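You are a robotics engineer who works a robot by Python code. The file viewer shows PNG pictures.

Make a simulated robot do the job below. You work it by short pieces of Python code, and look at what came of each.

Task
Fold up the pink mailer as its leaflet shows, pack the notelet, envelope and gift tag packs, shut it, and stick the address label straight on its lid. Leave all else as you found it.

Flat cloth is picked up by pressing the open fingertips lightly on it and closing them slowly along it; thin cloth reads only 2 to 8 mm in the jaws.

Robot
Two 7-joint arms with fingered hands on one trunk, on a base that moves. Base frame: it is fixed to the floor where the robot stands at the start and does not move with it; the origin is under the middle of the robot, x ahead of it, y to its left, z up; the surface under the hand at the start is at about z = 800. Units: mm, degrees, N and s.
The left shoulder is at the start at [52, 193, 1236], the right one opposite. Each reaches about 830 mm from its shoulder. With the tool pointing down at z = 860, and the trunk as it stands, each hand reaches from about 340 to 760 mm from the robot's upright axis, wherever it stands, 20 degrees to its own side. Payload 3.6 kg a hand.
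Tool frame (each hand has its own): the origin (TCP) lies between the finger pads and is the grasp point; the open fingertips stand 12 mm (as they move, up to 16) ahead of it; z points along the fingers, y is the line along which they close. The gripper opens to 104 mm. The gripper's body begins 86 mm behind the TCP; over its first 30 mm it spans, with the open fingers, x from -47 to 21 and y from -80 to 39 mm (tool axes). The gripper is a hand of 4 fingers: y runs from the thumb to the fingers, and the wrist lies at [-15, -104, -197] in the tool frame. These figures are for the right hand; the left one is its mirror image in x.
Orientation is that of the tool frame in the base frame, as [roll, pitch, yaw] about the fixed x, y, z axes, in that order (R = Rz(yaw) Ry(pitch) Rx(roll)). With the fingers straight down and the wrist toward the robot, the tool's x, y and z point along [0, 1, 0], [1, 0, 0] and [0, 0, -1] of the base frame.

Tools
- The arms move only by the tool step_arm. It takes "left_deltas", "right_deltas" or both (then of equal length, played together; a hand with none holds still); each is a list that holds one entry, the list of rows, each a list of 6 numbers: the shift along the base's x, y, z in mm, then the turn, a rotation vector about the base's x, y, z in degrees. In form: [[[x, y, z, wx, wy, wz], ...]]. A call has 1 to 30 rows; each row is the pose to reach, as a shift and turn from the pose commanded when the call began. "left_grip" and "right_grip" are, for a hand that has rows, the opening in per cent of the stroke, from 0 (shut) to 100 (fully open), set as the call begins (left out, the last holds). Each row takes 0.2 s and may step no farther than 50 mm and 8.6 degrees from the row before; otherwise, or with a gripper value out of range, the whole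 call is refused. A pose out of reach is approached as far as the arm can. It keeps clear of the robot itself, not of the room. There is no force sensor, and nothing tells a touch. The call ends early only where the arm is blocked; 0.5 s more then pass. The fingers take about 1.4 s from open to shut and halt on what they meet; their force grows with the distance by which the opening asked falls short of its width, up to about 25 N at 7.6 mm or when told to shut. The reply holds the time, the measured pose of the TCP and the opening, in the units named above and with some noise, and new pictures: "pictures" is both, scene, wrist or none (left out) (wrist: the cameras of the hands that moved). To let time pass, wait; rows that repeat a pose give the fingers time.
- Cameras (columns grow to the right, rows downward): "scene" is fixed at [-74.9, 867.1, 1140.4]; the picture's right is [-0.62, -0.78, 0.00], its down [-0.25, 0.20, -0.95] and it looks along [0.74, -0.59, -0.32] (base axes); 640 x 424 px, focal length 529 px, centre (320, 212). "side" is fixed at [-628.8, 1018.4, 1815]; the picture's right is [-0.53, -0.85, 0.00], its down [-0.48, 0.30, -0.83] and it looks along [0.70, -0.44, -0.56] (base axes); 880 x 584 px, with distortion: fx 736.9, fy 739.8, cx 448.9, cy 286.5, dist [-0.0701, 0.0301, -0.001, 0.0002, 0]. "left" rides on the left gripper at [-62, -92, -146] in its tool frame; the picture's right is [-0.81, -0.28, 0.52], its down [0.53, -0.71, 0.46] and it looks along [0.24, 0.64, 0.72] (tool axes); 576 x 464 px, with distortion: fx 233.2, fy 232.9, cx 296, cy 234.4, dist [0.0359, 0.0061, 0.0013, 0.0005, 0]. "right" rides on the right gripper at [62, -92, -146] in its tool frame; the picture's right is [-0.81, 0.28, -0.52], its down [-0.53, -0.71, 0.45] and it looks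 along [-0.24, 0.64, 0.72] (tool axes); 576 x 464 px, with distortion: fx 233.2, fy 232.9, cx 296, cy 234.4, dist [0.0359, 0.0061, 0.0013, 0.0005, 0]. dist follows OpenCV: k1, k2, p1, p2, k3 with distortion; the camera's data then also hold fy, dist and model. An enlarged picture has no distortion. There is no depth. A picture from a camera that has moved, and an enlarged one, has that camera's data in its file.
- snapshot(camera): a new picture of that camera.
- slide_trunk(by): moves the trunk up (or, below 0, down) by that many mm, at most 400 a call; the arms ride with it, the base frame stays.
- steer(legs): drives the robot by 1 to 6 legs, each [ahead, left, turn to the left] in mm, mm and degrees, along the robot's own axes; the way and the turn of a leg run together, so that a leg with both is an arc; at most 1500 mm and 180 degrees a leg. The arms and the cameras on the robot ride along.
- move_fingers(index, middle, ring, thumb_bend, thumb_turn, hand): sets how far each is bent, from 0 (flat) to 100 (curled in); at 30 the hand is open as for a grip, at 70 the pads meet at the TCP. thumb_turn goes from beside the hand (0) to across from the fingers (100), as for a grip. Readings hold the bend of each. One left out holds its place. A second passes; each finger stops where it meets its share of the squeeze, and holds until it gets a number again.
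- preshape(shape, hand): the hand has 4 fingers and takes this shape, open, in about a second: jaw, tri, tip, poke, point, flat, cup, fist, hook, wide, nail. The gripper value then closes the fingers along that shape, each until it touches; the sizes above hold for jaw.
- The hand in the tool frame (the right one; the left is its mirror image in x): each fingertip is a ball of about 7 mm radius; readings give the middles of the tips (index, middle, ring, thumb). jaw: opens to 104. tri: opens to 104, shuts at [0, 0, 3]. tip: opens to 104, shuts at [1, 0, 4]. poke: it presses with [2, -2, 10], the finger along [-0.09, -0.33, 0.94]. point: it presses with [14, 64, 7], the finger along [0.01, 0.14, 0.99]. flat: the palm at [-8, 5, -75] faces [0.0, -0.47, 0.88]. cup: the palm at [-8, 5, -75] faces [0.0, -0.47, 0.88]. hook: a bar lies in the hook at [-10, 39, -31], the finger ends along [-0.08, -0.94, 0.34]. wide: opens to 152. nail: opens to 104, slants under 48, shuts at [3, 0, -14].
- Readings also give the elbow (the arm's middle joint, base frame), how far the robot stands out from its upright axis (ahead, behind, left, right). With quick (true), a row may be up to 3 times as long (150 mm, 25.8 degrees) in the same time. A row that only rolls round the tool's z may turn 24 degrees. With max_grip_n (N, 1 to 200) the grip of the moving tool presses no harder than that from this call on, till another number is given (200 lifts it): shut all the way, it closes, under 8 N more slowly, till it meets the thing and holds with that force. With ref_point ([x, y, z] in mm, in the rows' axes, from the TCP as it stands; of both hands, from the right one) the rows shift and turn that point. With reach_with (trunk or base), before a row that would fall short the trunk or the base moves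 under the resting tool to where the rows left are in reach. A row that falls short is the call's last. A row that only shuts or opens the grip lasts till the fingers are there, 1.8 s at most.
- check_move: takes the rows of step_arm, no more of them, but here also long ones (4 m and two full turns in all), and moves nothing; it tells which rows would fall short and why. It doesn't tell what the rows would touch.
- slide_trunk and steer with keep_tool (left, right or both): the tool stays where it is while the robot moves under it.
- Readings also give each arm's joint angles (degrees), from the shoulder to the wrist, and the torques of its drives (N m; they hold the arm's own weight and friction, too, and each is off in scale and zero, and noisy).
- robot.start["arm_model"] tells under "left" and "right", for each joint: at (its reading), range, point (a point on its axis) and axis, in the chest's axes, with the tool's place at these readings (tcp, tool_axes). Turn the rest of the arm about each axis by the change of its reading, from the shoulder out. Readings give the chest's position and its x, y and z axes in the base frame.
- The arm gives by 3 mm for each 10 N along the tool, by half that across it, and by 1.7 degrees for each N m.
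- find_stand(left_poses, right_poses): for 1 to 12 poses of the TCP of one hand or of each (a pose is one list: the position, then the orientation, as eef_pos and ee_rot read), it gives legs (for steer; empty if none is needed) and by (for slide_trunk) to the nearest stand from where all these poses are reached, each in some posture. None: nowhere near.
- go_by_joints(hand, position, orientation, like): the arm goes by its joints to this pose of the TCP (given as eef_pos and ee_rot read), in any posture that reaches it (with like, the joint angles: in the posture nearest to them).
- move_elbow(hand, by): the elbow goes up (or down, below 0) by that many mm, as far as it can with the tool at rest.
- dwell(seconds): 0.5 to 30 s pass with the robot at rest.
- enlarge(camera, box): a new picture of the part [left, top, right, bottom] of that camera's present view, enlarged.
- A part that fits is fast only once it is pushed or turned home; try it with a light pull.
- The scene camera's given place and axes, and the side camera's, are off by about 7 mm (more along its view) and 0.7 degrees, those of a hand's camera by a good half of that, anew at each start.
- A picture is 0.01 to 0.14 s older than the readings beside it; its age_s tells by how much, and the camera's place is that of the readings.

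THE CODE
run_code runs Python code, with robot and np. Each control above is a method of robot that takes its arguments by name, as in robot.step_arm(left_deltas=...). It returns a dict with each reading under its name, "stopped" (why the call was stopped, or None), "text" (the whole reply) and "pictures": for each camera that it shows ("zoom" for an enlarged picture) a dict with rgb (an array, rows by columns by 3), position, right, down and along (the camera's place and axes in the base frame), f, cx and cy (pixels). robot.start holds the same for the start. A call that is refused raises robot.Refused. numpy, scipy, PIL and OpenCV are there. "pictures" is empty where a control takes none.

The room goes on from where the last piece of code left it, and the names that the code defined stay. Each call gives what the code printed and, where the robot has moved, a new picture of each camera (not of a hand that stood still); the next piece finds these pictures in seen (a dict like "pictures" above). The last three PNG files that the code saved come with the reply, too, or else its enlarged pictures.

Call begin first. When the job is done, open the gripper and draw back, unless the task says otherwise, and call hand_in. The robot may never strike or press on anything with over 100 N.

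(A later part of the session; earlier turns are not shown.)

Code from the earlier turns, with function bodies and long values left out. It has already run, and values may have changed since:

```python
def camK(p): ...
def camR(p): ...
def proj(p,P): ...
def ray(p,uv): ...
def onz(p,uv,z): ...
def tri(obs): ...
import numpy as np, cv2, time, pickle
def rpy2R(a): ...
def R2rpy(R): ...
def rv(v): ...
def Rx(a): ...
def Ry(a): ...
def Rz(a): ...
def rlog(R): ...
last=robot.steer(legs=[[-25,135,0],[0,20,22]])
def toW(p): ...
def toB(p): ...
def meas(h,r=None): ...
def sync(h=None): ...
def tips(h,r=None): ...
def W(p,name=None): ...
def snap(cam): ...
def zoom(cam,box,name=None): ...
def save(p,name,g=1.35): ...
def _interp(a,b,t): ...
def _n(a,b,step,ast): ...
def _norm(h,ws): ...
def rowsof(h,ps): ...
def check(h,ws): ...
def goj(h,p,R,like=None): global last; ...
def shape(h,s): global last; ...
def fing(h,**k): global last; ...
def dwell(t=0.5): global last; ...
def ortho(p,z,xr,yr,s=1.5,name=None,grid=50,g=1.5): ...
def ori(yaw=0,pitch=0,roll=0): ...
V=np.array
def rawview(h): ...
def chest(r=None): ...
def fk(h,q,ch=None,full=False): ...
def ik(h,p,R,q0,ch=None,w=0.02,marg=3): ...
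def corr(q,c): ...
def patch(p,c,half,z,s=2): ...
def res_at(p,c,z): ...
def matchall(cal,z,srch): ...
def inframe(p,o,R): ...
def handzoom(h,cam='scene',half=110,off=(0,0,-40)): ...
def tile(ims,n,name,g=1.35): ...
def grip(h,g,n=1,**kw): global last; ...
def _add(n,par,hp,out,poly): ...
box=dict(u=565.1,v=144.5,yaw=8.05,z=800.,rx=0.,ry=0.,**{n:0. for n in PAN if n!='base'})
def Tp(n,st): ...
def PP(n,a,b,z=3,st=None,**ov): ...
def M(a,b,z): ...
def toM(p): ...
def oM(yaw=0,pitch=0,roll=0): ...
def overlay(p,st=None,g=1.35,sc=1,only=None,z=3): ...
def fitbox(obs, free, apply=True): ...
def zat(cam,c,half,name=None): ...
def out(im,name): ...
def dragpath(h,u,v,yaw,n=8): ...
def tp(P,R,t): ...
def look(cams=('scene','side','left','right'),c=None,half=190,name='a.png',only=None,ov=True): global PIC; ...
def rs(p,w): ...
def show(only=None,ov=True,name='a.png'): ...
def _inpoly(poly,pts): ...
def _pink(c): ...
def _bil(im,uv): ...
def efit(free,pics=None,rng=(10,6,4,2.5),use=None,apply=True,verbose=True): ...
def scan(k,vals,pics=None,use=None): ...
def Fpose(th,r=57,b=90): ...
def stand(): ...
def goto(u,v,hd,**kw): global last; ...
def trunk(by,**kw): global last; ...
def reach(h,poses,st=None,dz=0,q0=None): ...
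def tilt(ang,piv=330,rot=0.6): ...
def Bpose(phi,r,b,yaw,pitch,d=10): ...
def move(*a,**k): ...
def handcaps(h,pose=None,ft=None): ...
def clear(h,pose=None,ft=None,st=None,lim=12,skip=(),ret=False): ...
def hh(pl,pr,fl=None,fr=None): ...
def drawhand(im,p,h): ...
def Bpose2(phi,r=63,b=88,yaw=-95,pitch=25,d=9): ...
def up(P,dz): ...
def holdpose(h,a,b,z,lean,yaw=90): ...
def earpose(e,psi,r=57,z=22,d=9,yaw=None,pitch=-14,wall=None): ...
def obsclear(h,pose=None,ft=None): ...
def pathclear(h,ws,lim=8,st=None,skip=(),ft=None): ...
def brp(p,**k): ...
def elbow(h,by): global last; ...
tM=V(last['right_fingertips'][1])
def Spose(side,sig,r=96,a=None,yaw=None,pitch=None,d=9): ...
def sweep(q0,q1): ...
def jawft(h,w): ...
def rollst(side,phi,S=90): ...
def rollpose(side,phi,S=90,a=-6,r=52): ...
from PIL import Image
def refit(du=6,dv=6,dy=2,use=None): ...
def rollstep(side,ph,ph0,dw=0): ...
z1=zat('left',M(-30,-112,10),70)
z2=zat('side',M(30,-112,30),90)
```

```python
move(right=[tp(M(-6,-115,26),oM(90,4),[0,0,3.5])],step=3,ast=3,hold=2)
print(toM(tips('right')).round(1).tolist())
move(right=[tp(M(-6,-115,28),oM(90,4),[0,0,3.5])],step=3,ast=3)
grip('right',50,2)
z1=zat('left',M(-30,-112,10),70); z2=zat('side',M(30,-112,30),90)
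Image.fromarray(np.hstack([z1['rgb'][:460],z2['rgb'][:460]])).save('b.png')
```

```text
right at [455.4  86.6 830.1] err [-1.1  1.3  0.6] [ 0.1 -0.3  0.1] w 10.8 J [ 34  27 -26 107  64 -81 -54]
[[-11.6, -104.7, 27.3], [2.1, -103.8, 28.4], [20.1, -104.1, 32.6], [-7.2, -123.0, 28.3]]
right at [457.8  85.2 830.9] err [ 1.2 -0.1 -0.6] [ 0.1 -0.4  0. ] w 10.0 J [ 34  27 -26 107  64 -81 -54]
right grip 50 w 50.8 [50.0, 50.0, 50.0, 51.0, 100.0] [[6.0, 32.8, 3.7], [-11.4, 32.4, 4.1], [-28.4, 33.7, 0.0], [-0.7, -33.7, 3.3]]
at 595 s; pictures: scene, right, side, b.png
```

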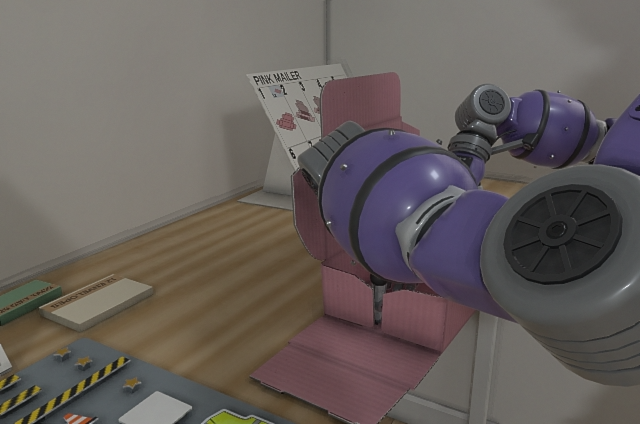

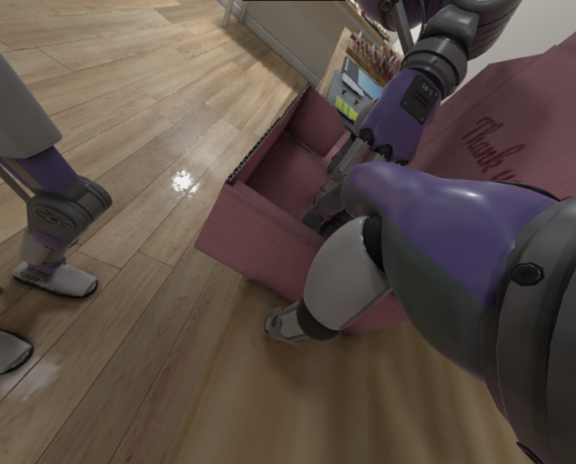

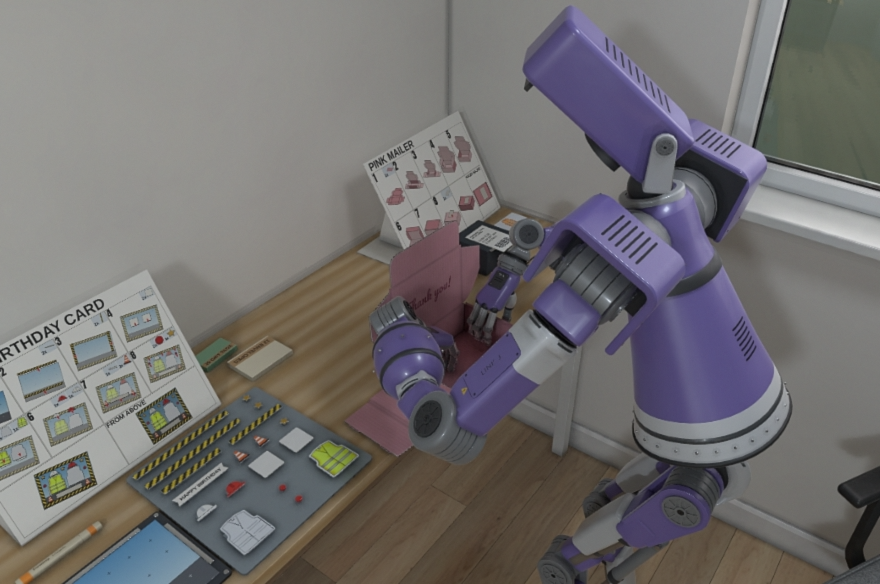

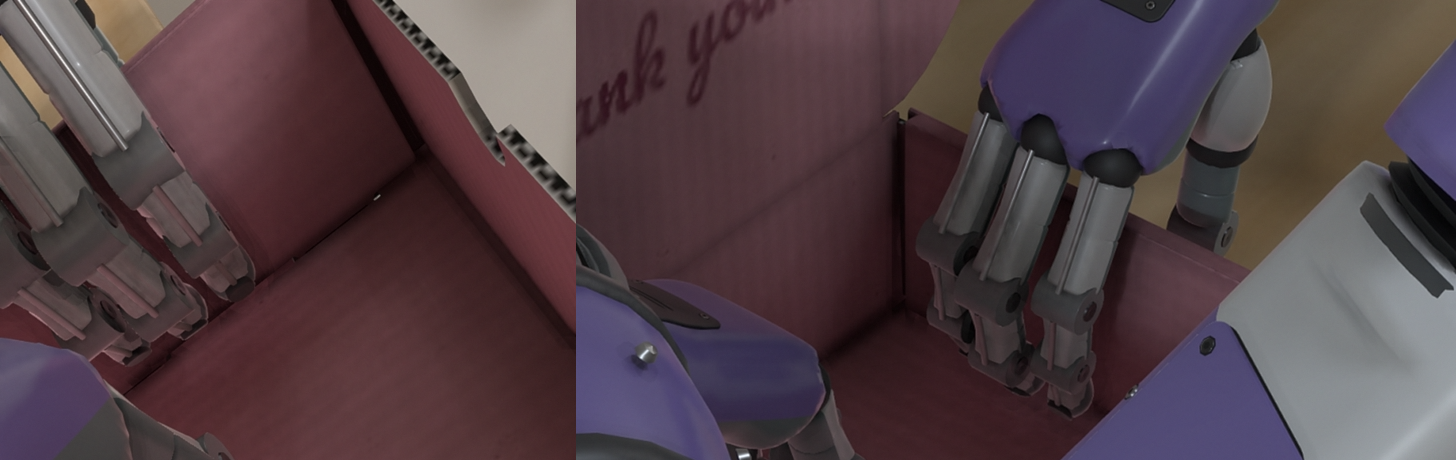

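```python
box.update(SR=90,TR=90,IR=90,FR=90,BR=90)
ws=[holdpose('left',8,60,100,0),tp(M(-10,150,150),oM(-80,15),[0,0,3.5])]
print(pathclear('left',ws,10))
move(left=ws,step=22)
move(right=[tp(M(-6,-115,40),oM(90,4),[0,0,3.5])],step=8)
grip('right',0,2,max_grip_n=15)
look(half=220,ov=False)
efit(['u','v','yaw','B','F'],rng=(4,2.5))
show()
```

```text
('BL-t2:1 BL-t3:3 base-i3:6 FL-t2:6 BL-t1:6 base-m3:7 base-t3:7 FL-t3:7 table-i3:9 table-m3:10', {'disp': 341, 'label': 353})
left at [474.1 349.3 953.1] err [ 1.7 -1.7 -0.3] [-0.1 -0.4  0.1] w 62.5 J [ 33  57 -14 112 103 -72 -59]
right at [455.3  83.6 841.9] err [-1.3 -1.7 -1.6] [-0.  -0.1  0.1] w 50.8 J [ 34  26 -24 109  64 -83 -53]
right grip 0 w 6.4 [68.0, 67.0, 68.0, 68.0, 100.0] [[6.5, 10.1, 4.3], [-10.6, 11.2, 4.0], [-27.4, 10.3, 0.2], [-0.2, -10.5, 3.1]]
(h, u, v, yaw, n=8)
{'u': 471.2, 'v': 197.5, 'yaw': -4.2, 'B': 87.0, 'F': 88.9} {'base': '29/48', 'F': '25/26', 'FL': '57/85', 'BL': '34/48', 'SL': '34/40', 'TL': '2/3', 'IL': '51/53', 'WL': '28/49', 'SR': '25/28', 'IR': '22/24', 'Tuck': '16/18', 'BR': '1/2', 'TR': '3/4', 'WR': '37/45', 'Lid': '1/1', 'FR': '0/2'}
at 602 s; pictures: scene, right, left, side, a.png
```

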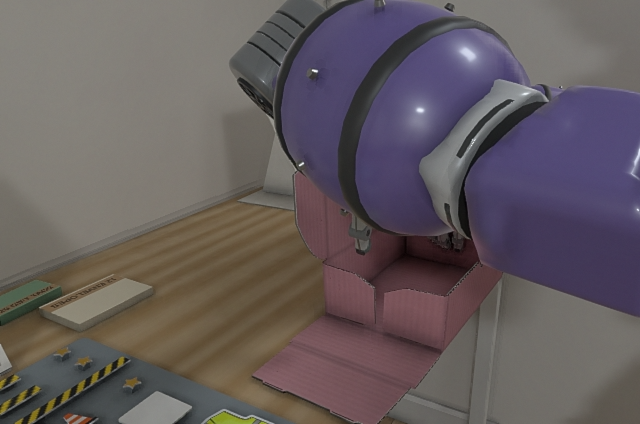

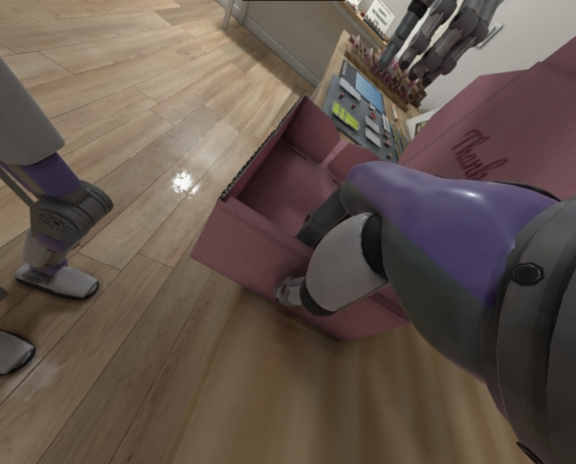

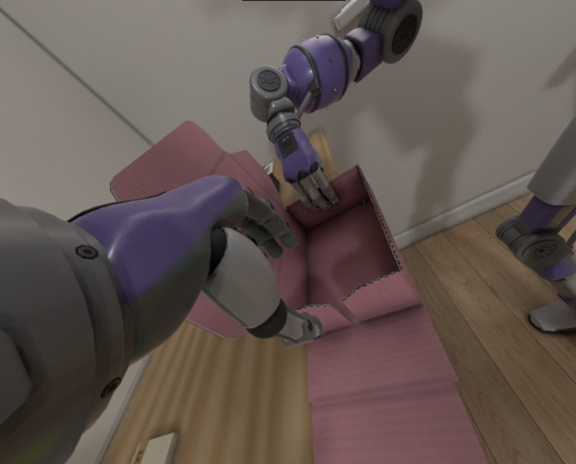

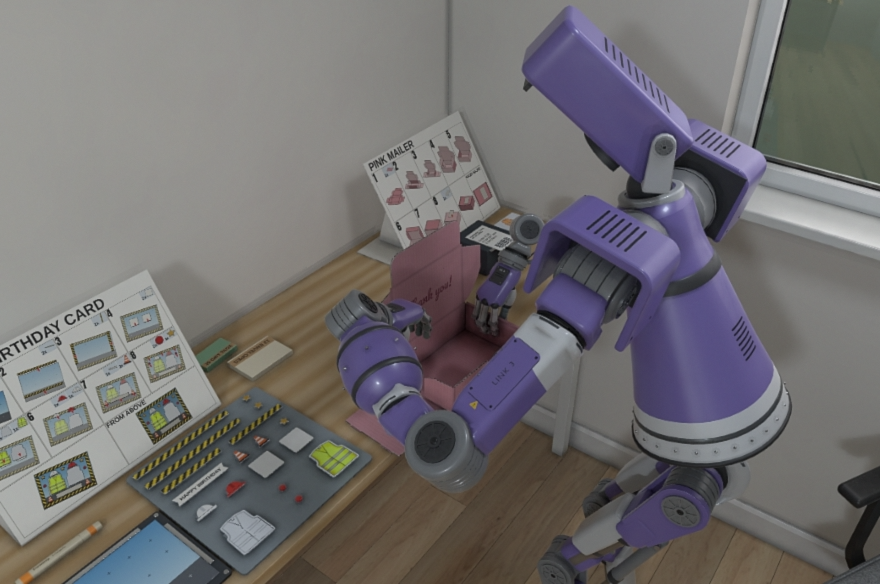

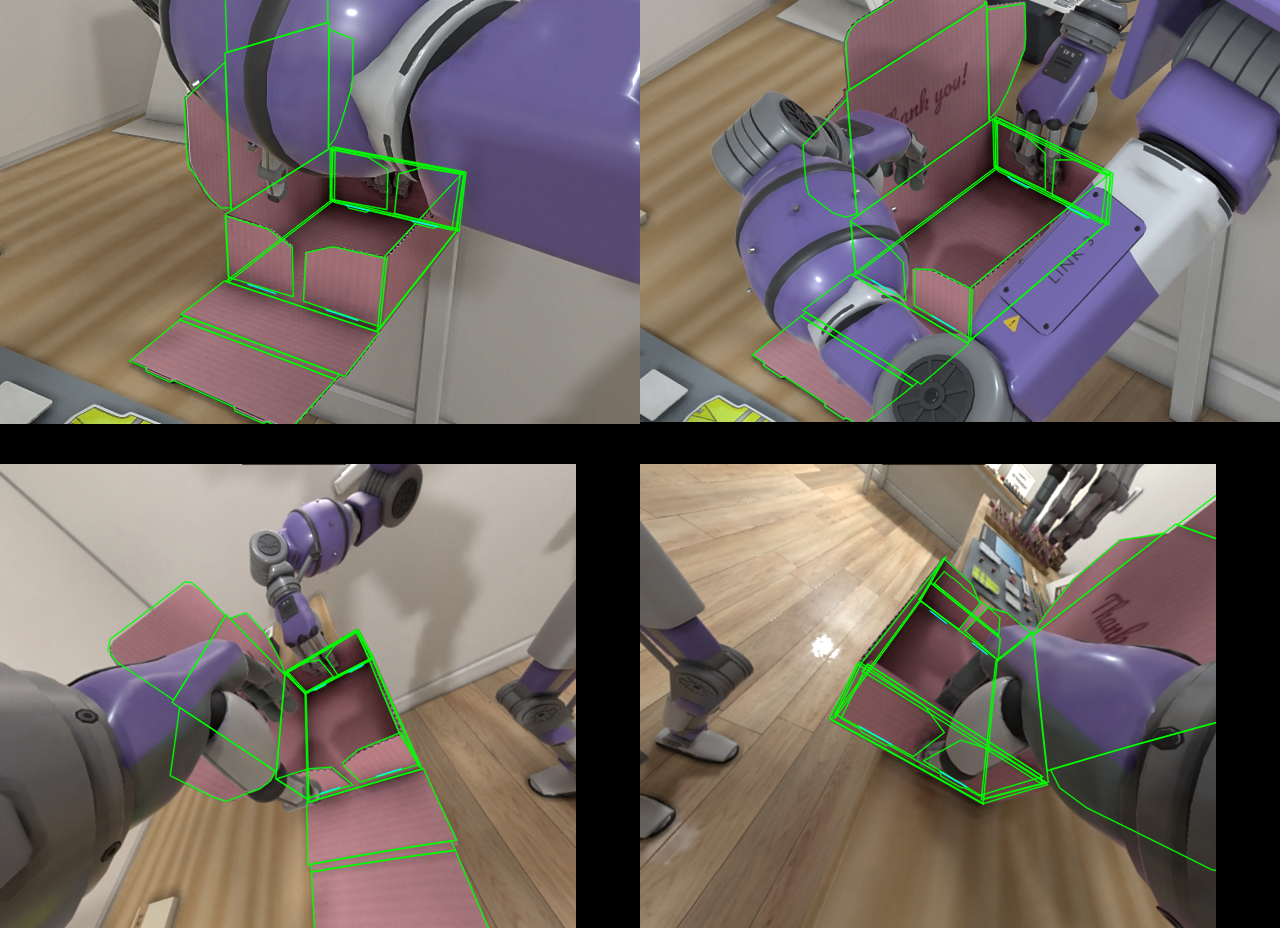

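```python
ws=dragpath('right',473,166,4,6)
print(check('right',ws))
move(right=ws,step=8)
box.update(u=473,v=166,yaw=4)
grip('right',55,1,max_grip_n=200)
look(half=220,ov=False)
refit(4,4,2)
efit(['u','v','yaw','B','F','FL','BL'],rng=(4,2.5))
show()
```

```text
every row is in reach
right fingertips at the last pose, as now bent (base frame): [[409.0, 236.0, 840.0], [424.0, 244.0, 840.0], [438.0, 251.0, 844.0], [424.0, 219.0, 840.0]]
right at [473.8  51.3 843.3] err [-0.8 -1.5 -0.2] [0.1 0.1 0.1] w 5.1 J [ 40  28 -24 100  72 -88 -64]
right grip 55 w 55.4 [48.0, 48.0, 48.0, 50.0, 100.0] [[6.3, 34.7, 4.2], [-11.1, 35.6, 3.8], [-27.1, 35.7, -0.4], [-0.6, -36.5, 3.7]]
[(382, 485.9, 166.6, -1.8), (380, 485.8, 166.4, -1.8), (379, 485.9, 166.5, -1.8), (378, 485.9, 166.6, -1.8)]
{'u': 486.0, 'v': 166.0, 'yaw': -1.8, 'B': 86.9, 'F': 88.8, 'FL': 87.9, 'BL': 87.2} {'base': '30/49', 'F': '40/41', 'B': '0/1', 'FL': '64/97', 'BL': '36/50', 'SL': '28/35', 'TL': '2/3', 'IL': '52/57', 'WL': '40/54', 'IR': '34/38', 'Lid': '2/2', 'Tuck': '19/20', 'SR': '11/20', 'TR': '4/5', 'WR': '27/44', 'BR': '1/1', 'FR': '1/1'}
at 605 s; pictures: scene, right, side, a.png
```

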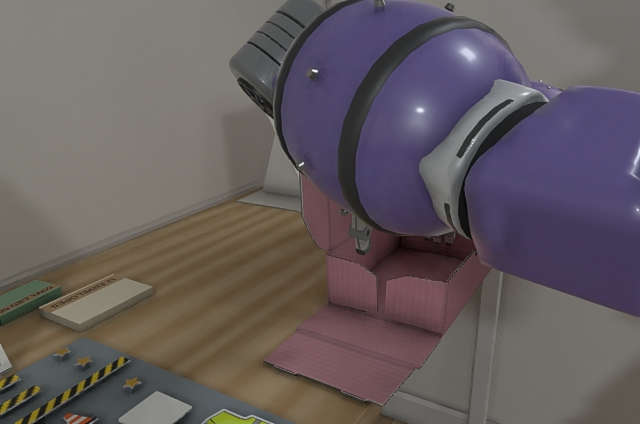

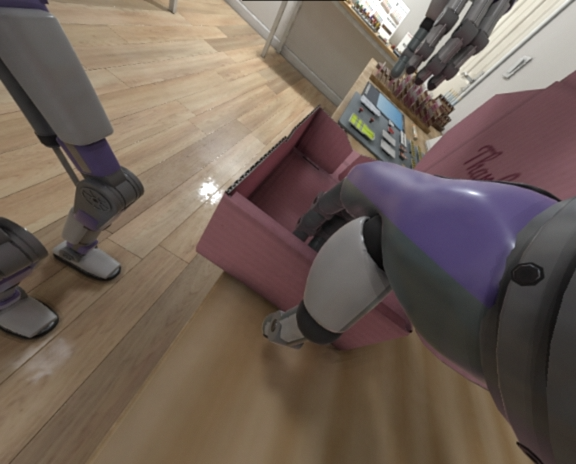

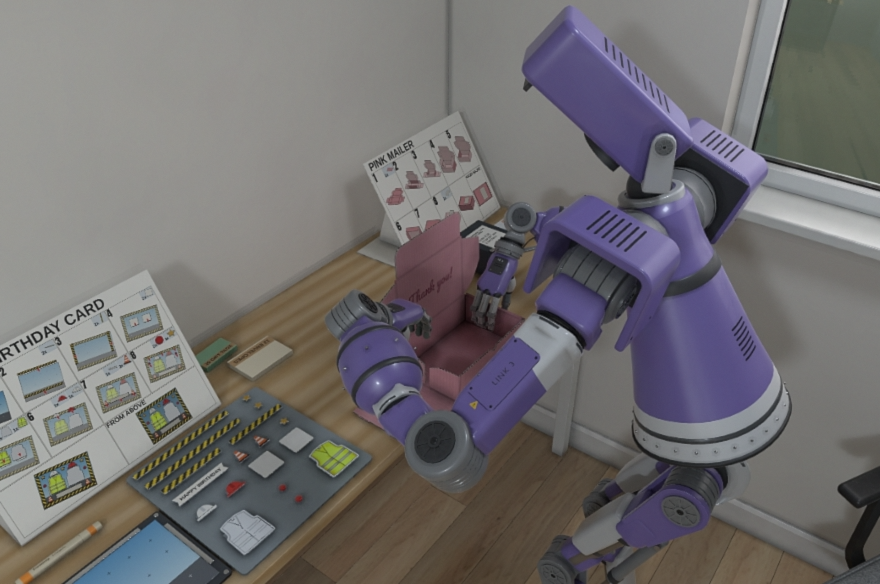

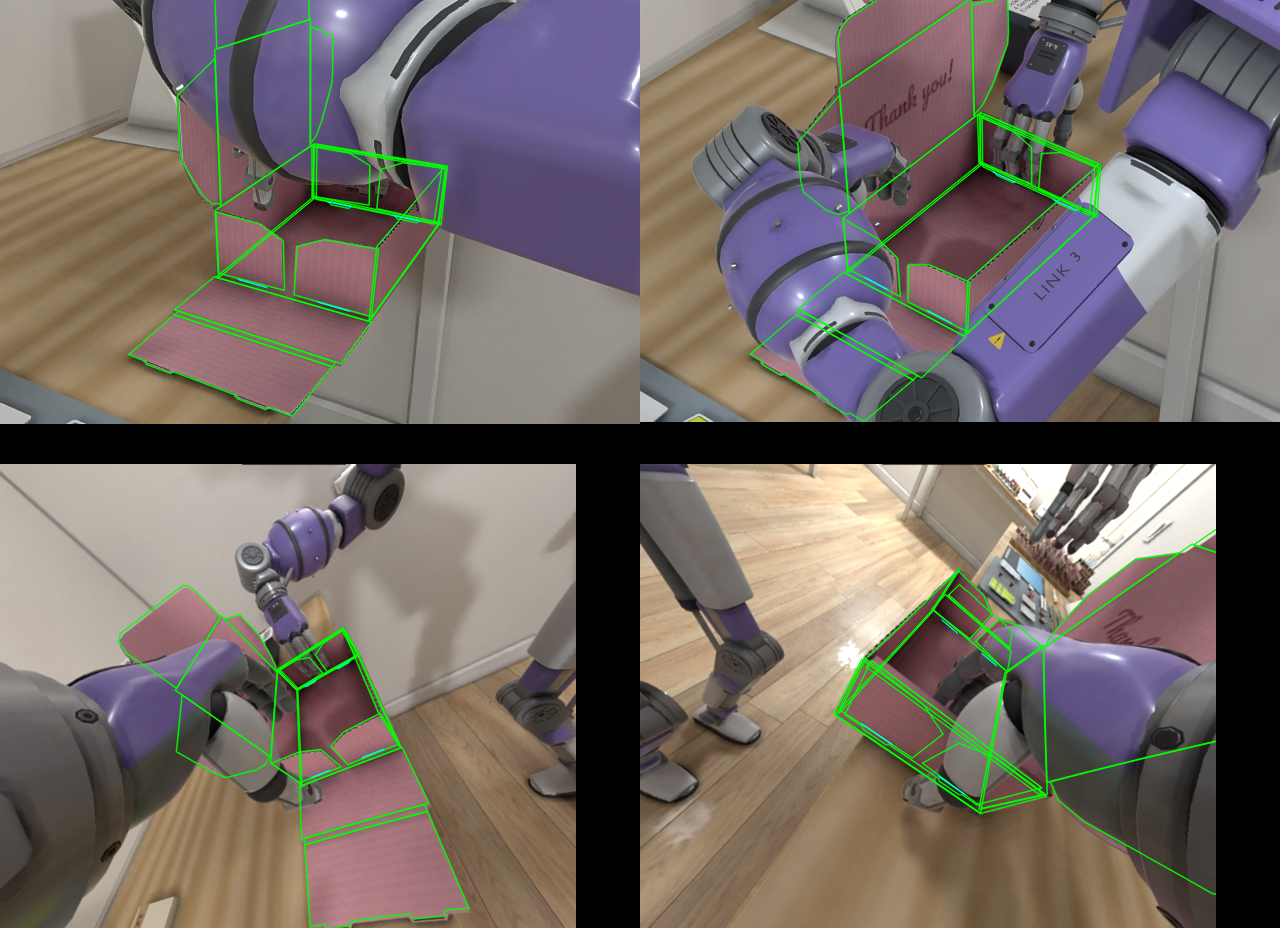

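```python
p,R=meas('right')
ws=[(p+V([0,0,55]),R),holdpose('right',-40,25,95,0),holdpose('right',-50,25,22,0)]
print(pathclear('right',ws,8),[hh(meas('left'),w) for w in ws])
ws2=[holdpose('right',-61,25,20,0)]
print(clear('right',ws2[0],jawft('right',62)))
print(check('right',ws+ws2))
```

```text
('', {'disp': 161, 'label': 157}) [('m2', 'm1', 188), ('i3', 'm1', 54), ('i3', 'palm', 78)]
F-i1:-1 F-i2:-1 F-i3:1 F-t1:3 F-t2:5 F-t3:7 base-m3:10 base-i3:10 base-t3:10
every row is in reach
right fingertips at the last pose, as now bent (base frame): [[303.0, 371.0, 819.0], [318.0, 378.0, 819.0], [333.0, 383.0, 823.0], [334.0, 305.0, 820.0]]
at 605 s; pictures: scene, side
```

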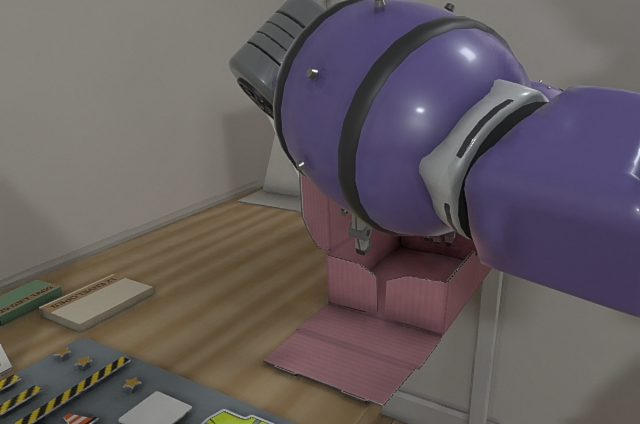

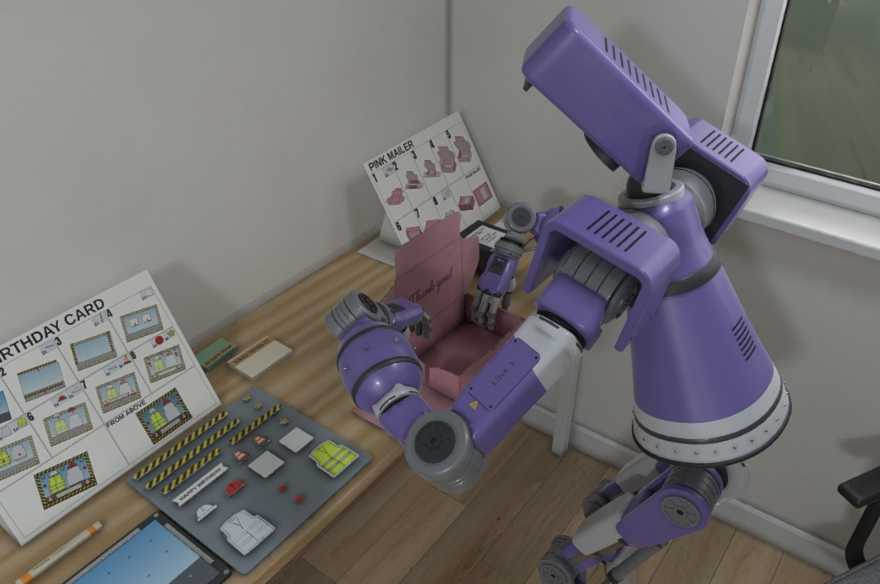

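```python
move(left=[tp(M(-40,270,150),oM(-72,25),[0,0,3.5])],step=25)
move(right=ws,step=22,rg=60)
move(right=ws2,step=6)
move(right=dragpath('right',473,166,4.5,5),step=5)
box.update(u=473,v=166,yaw=4.5)
move(right=[holdpose('right',-30,10,24,0)],step=15)
look(half=220,ov=False)
refit(4,4,2)
efit(['u','v','yaw','B','F','FL','BL'],rng=(4,2.5))
show()
```

```text
left at [454.8 438.8 953.5] err [0.9 0.3 0.3] [-0.3 -0.3  0.1] w 62.5 J [  5  59  14 105 119 -71 -75]
right at [435.6 194.5 826.2] err [-1.3  1.9  0.7] [ 0.   0.1 -0.2] w 60.7 J [ 39  16 -41 106  50 -81 -42]
right at [425.2 192.6 823.8] err [-0.7 -0.3  0.3] [ 0.1 -0.  -0.3] w 60.7 J [ 38  16 -41 108  49 -81 -41]
right at [409.9 185.2 825.1] err [-0.3 -0.9  1.6] [ 0.1 -0.1  0.1] w 60.7 J [ 38  18 -42 110  53 -82 -46]
right at [443.6 172.5 826.9] err [ 1.3 -1.2 -0.6] [ 0.1 -0.1  0.2] w 60.7 J [ 42  18 -40 104  57 -83 -49]
[(345, 469.1, 165.6, 3.8), (343, 469.1, 165.6, 3.8), (341, 469.2, 165.6, 3.8), (338, 469.1, 165.6, 3.8)]
{'u': 468.8, 'v': 166.0, 'yaw': 3.7, 'B': 86.7, 'F': 89.1, 'FL': 90.1, 'BL': 88.6} {'base': '41/48', 'BL': '42/51', 'SL': '51/53', 'TL': '3/4', 'IL': '55/62', 'F': '28/29', 'B': '0/2', 'Tuck': '20/26', 'FL': '28/48', 'WL': '7/21', 'BR': '0/2', 'SR': '5/8', 'TR': '2/2', 'IR': '11/13', 'WR': '41/48', 'Lid': '1/1', 'FR': '0/1'}
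at 613 s; pictures: scene, right, left, side, a.png
```

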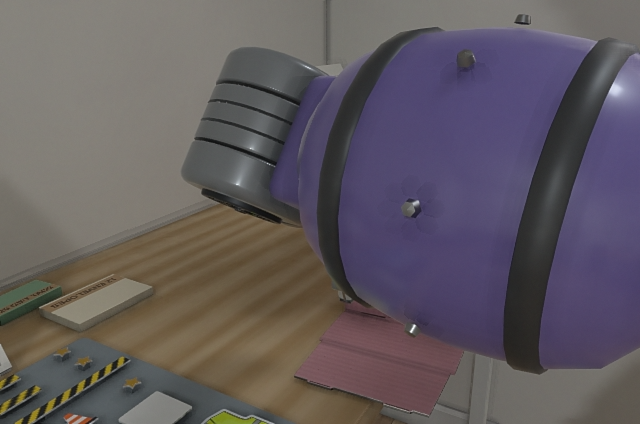

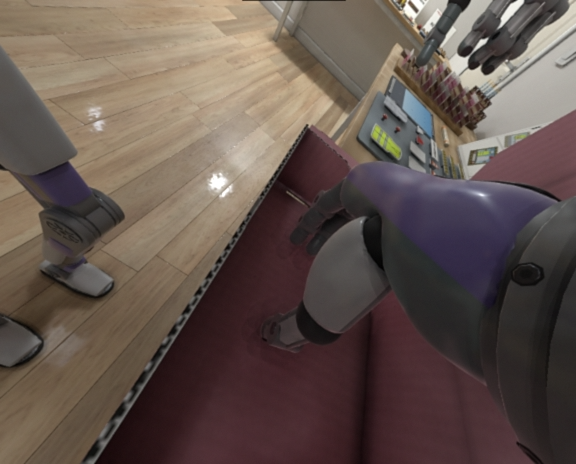

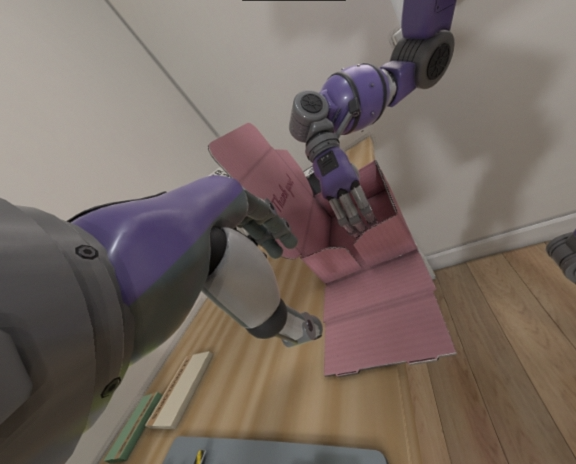

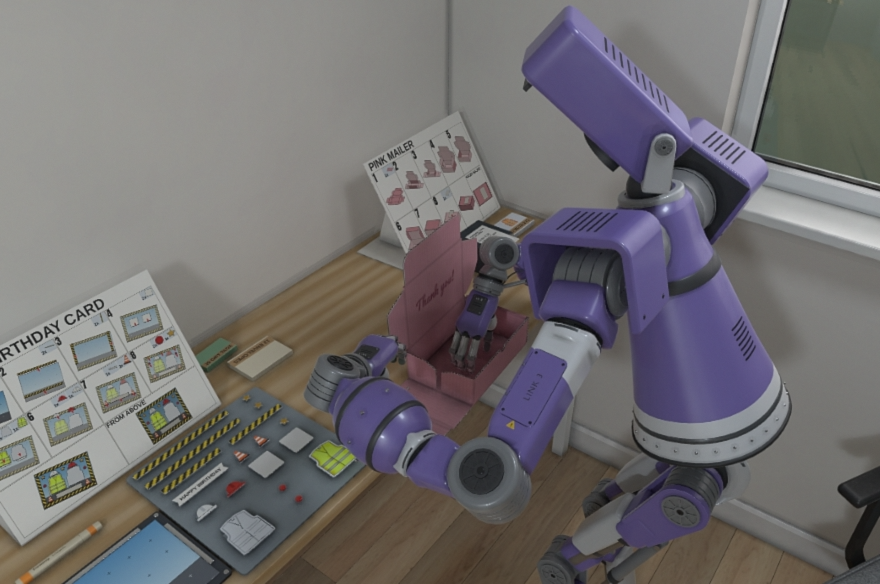

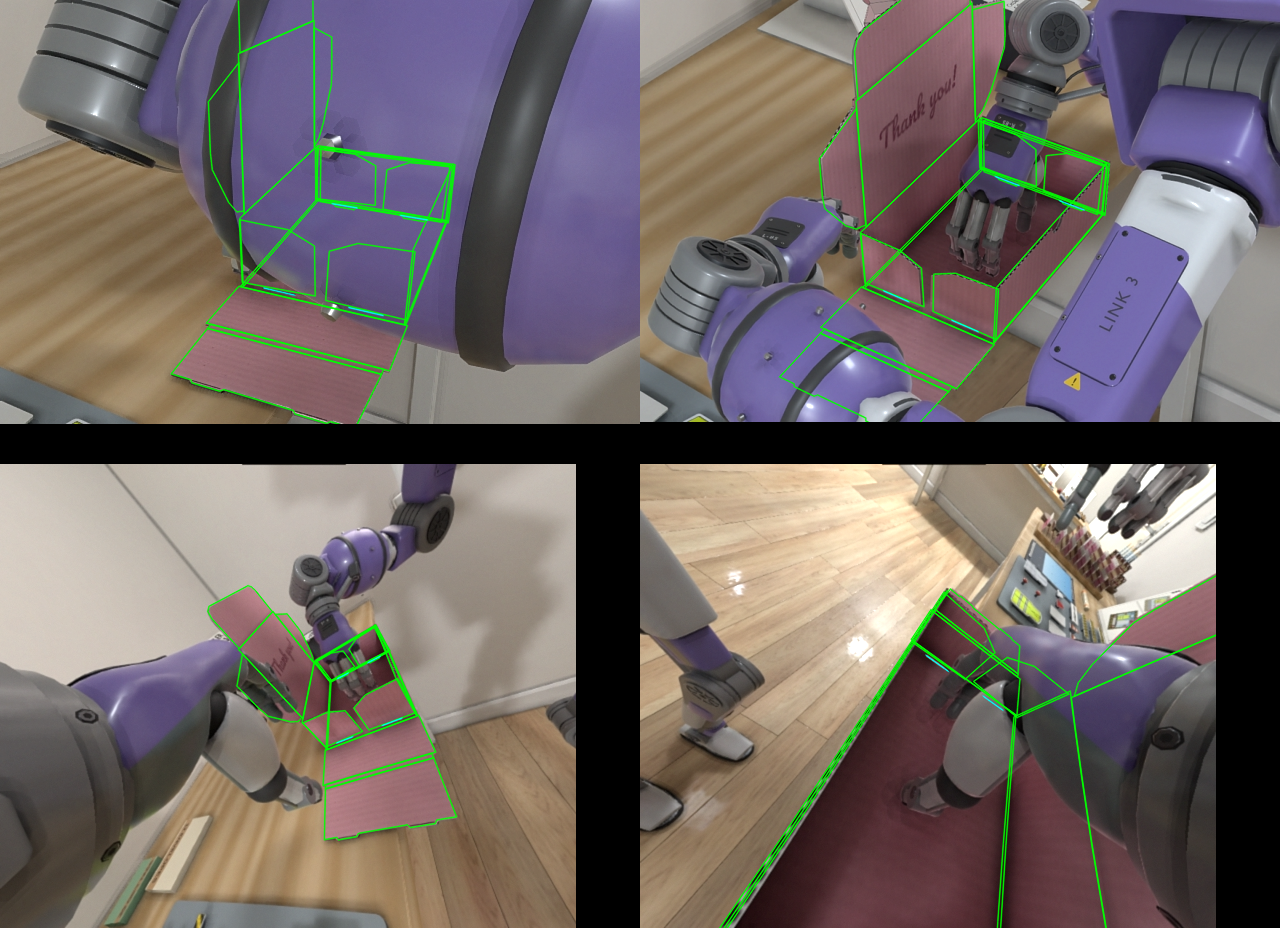

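```python
move(right=[holdpose('right',8,10,20,0),holdpose('right',8,10,3.5,0)],step=15)
shape('left','flat'); fing('left',index=0,middle=0,ring=0,thumb_turn=0,thumb_bend=20); dwell(1.5)
print(last['left_fingertips'], tM)
tM=V(last['left_fingertips'][1],float); print(tM)
under=Spose('L',-6)
out=(under[0]+V([-75,25,0]),under[1])
high=(out[0]+V([0,0,110]),under[1])
ws=[high,out,under]
print(pathclear('left',ws,12))
for s in (-6,0,5,15,25,35,50,65,80,88):
    P=Spose('L',s); print(s,toM(P[0]).round(0),clear('left',P,st=dict(box,SL=max(s,0)),lim=10))
print(check('left',ws+[Spose('L',s) for s in (0,15,35,50,65,88)]))
```

```text
right at [477.  177.1 813.7] err [0.8 0.5 6.7] [ 0.3 -0.1  0. ] w 60.1 J [ 46  15 -40  94  57 -81 -54]
left flat [5.0, 5.0, 4.0, 32.0, 10.0] [[-10.6, 90.8, -19.7], [11.0, 99.1, -13.5], [32.1, 93.2, -18.5], [-46.8, 52.3, -46.2]]
left [0.0, 0.0, 0.0, 32.0, 1.0] [[-11.7, 96.2, -25.2], [11.0, 106.8, -18.9], [32.2, 97.8, -24.5], [-100.4, 2.4, -65.3]]
[[-11.7, 96.2, -25.2], [11.0, 106.8, -18.9], [32.2, 97.8, -24.5], [-107.4, -35.6, -83.5]] [-11.1 103.  -14.4]
[ 11.  106.8 -18.9]
('IL-r2:-4 IL-r1:-4 IL-m1:3 IL-r3:4 IL-m2:4 IL-m3:8 table-r3:10 IL-i2:10 IL-i3:11', {'disp': 515, 'label': 527})
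-6 [-91. 285. -92.] IL-r1:-4 IL-r2:-4 IL-m1:3 IL-m2:4 IL-r3:4 IL-m3:8
0 [-91. 287. -82.] IL-r2:-9 IL-r1:-7 IL-m1:-7 IL-m2:-6 IL-r3:-6 IL-m3:-2 IL-i3:5 IL-i2:6
5 [-91. 287. -74.] IL-r2:-8 IL-r1:-8 IL-r3:-4 IL-m1:-3 IL-m2:-3 IL-m3:-1 IL-i3:5 IL-i2:6
15 [-92. 289. -53.] IL-r1:-2 IL-r2:-2 IL-r3:1 IL-m3:1 IL-m2:1 IL-m1:2 IL-i3:5 IL-i2:7
25 [-73. 291. -33.] IL-m3:1 IL-i2:2 IL-i3:2 IL-m2:3 IL-r2:4 IL-r3:4 IL-i1:5 IL-r1:5 IL-m1:8
35 [-53. 289. -13.] IL-m3:1 IL-i3:5 IL-m2:6 IL-i2:6 IL-r2:7 IL-r3:7
50 [-22. 280.  13.] IL-m3:1 IL-r3:8 IL-i3:8 IL-m2:9
65 [-22. 262.  32.] IL-m3:1 IL-r3:10 IL-i3:10
80 [-23. 241.  46.] IL-m3:1
88 [-23. 229.  51.] IL-m3:1
every row is in reach
left fingertips at the last pose, as now bent (base frame): [[280.0, 445.0, 900.0], [306.0, 446.0, 897.0], [320.0, 464.0, 899.0], [128.0, 526.0, 922.0]]
at 618 s; pictures: scene, right, left, side
```

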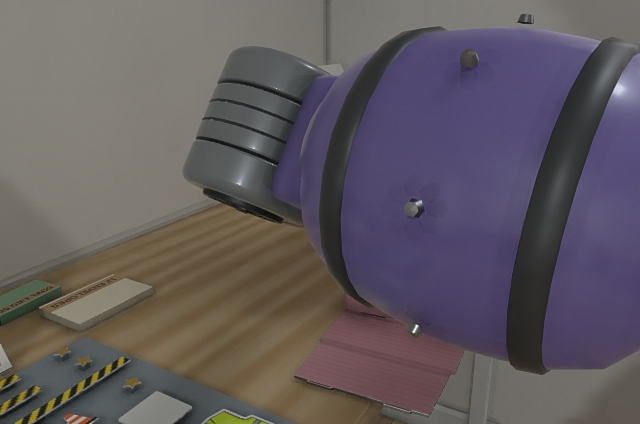

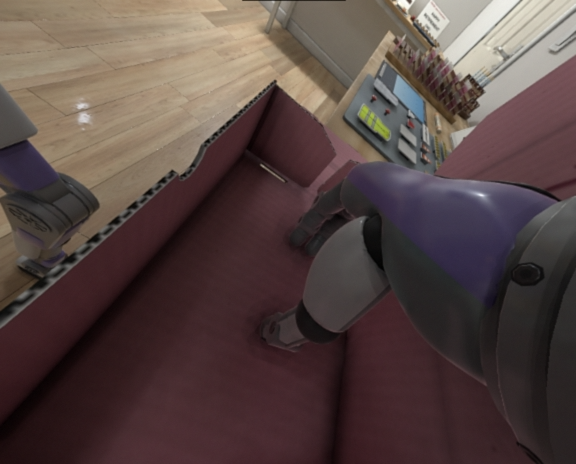

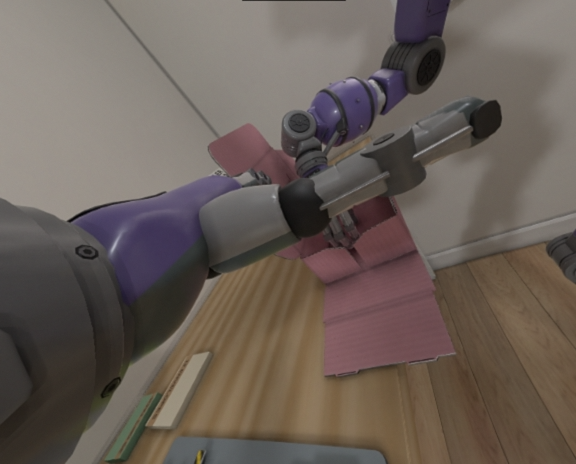

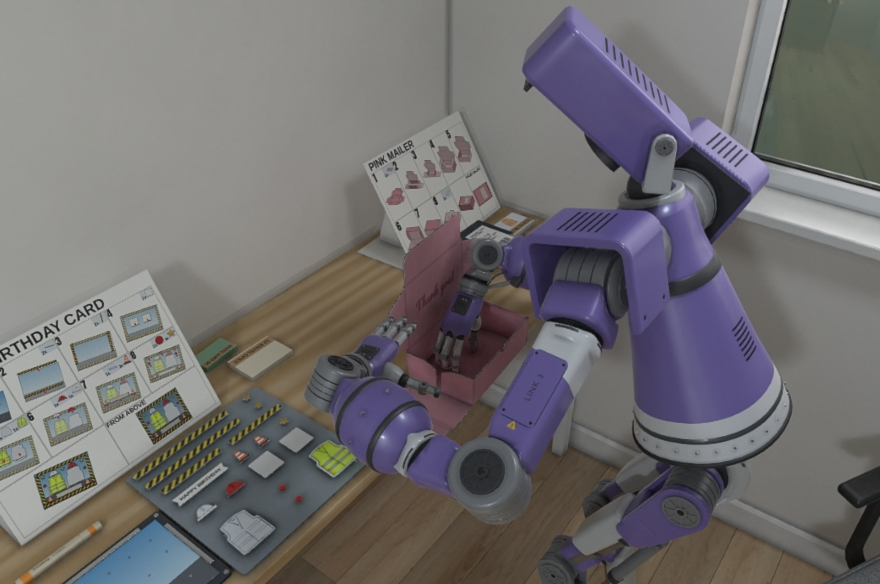

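```python
under=Spose('L',-11)
out=(under[0]+V([-75,25,0]),under[1])
high=(out[0]+V([0,0,130]),under[1])
ws=[high,out,under]
print(pathclear('left',ws,12))
move(left=ws[:2],step=25)
move(left=ws[2:],step=12)
print(toM(tips('left')).round(0))
move(left=[Spose('L',s) for s in (-5,0,5,10,15)],step=8)
box['SL']=18
look(half=220,ov=True)
```

```text
('IL-r2:5 IL-r1:5 table-r3:10 IL-m1:11 IL-r3:12 IL-m2:12', {'disp': 515, 'label': 527})
left at [286.4 466.7 699.1] err [ 1.6 -1.3 -0.8] [-0.  -0.2  0. ] w 159.1 J [  -6   31   16   68  114  -84 -126]
left at [362.4 441.3 701.2] err [ 2.5 -1.8  1.3] [ 0.1 -0.1  0.1] w 159.1 J [   4   31   10   66  111  -80 -119]
[[ -79.  214.  -25.]
 [ -53.  209.  -25.]
 [ -37.  226.  -25.]
 [-214.  320.  -48.]]
left at [357.5 447.9 747.9] err [-0.8 -0.9  0.8] [-0.  -0.   0.2] w 159.1 J [  -4   34   15   82  111  -77 -109]
at 625 s; pictures: scene, left, side, a.png
```

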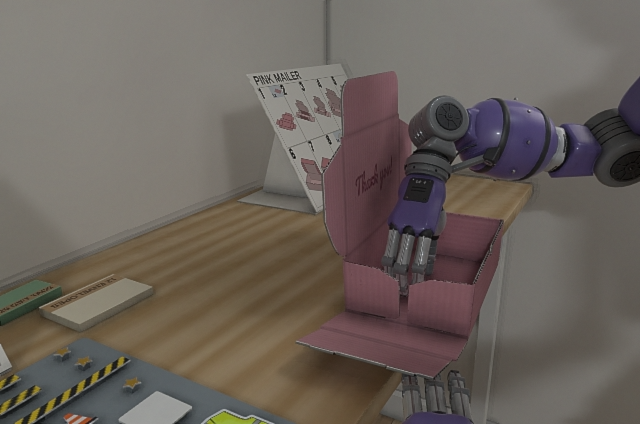

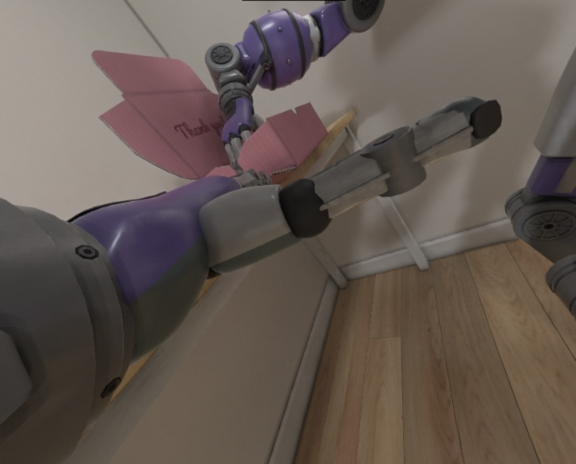

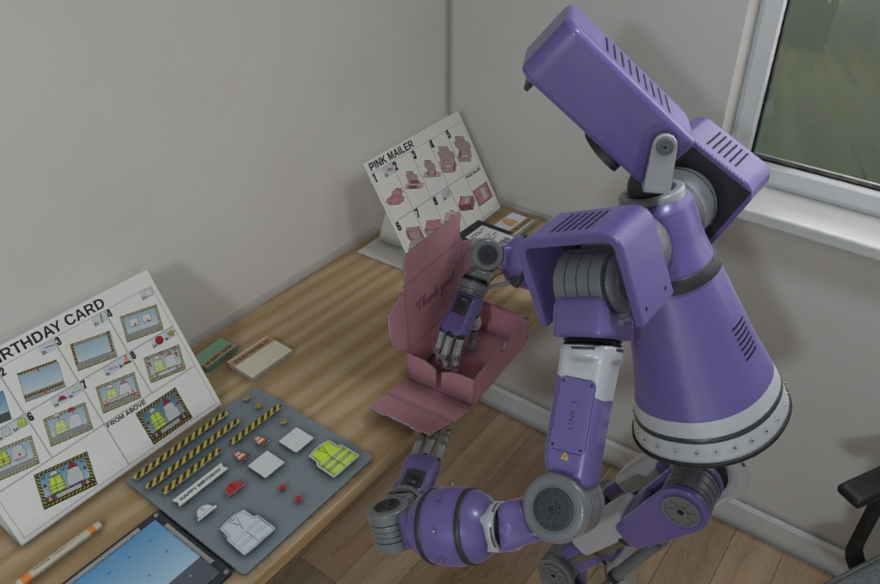

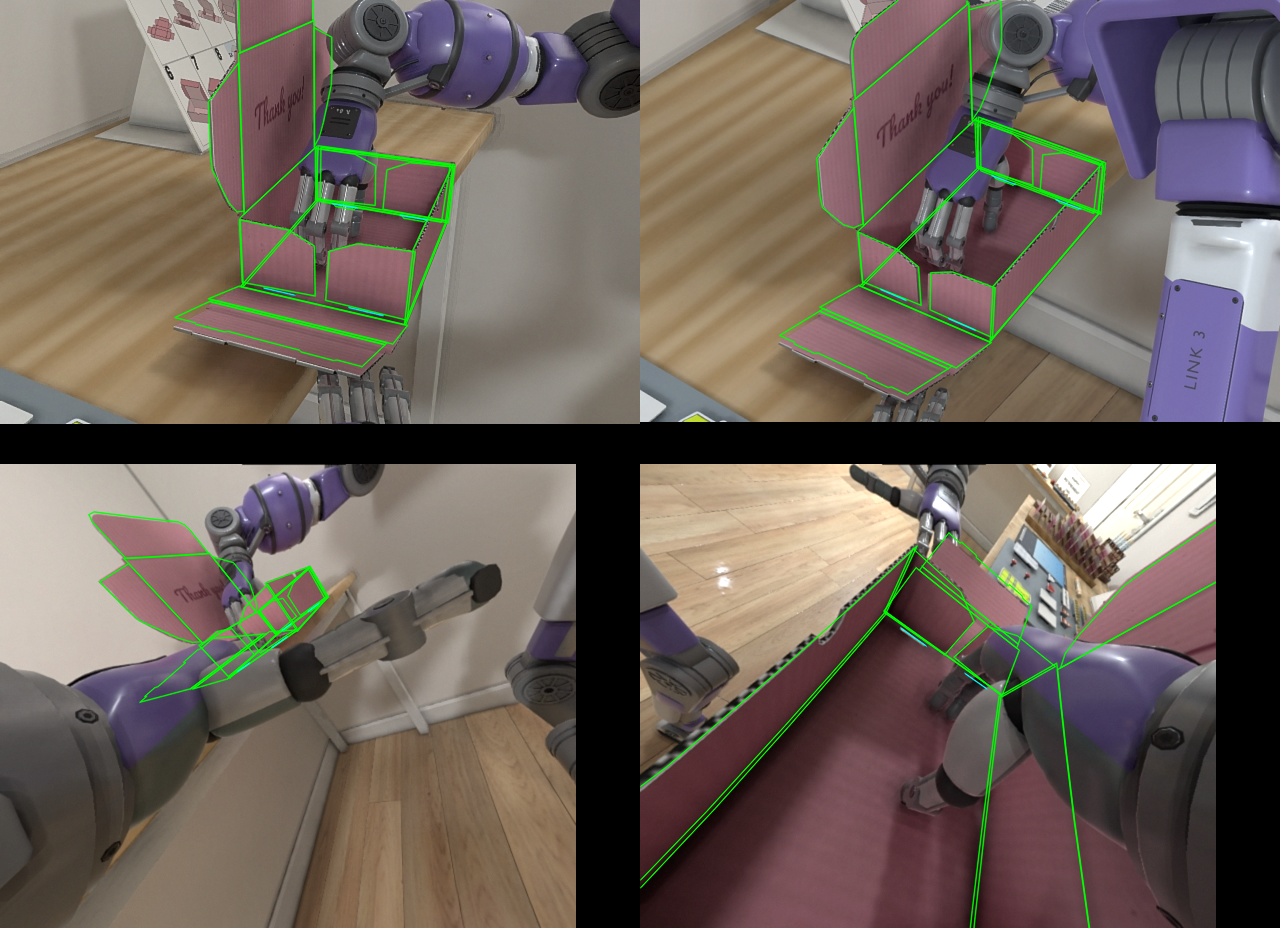

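```python
move(left=[Spose('L',s) for s in (20,25,30,35,42,50,58,65,72)],step=9)
move(left=[Spose('L',s) for s in (78,84,89)],step=6,hold=1)
box['SL']=89
look(half=220,ov=False)
efit(['u','v','yaw','B','SL'],rng=(4,2.5))
show()
```

```text
left at [430.  414.3 837.9] err [-0.1 -2.6 -1.2] [-0.1 -0.2  0. ] w 159.2 J [ 13  47   2  97 101 -79 -85]
left at [430.4 388.  849.7] err [-1.2 -3.7 -1.3] [-0.  -0.1  0.1] w 159.2 J [ 13  47  -1 104  97 -76 -77]
{'u': 469.3, 'v': 166.1, 'yaw': 3.7, 'B': 86.7, 'SL': 91.3} {'Lid': '2/3', 'Tuck': '31/33', 'WL': '15/30', 'WR': '11/15', 'base': '12/15', 'F': '46/46', 'B': '0/1', 'FL': '12/19', 'BL': '11/13', 'SL': '10/15', 'TL': '2/3', 'IL': '24/53', 'SR': '6/7', 'TR': '1/1', 'IR': '2/2', 'FR': '0/1'}
at 632 s; pictures: scene, left, side, a.png
```

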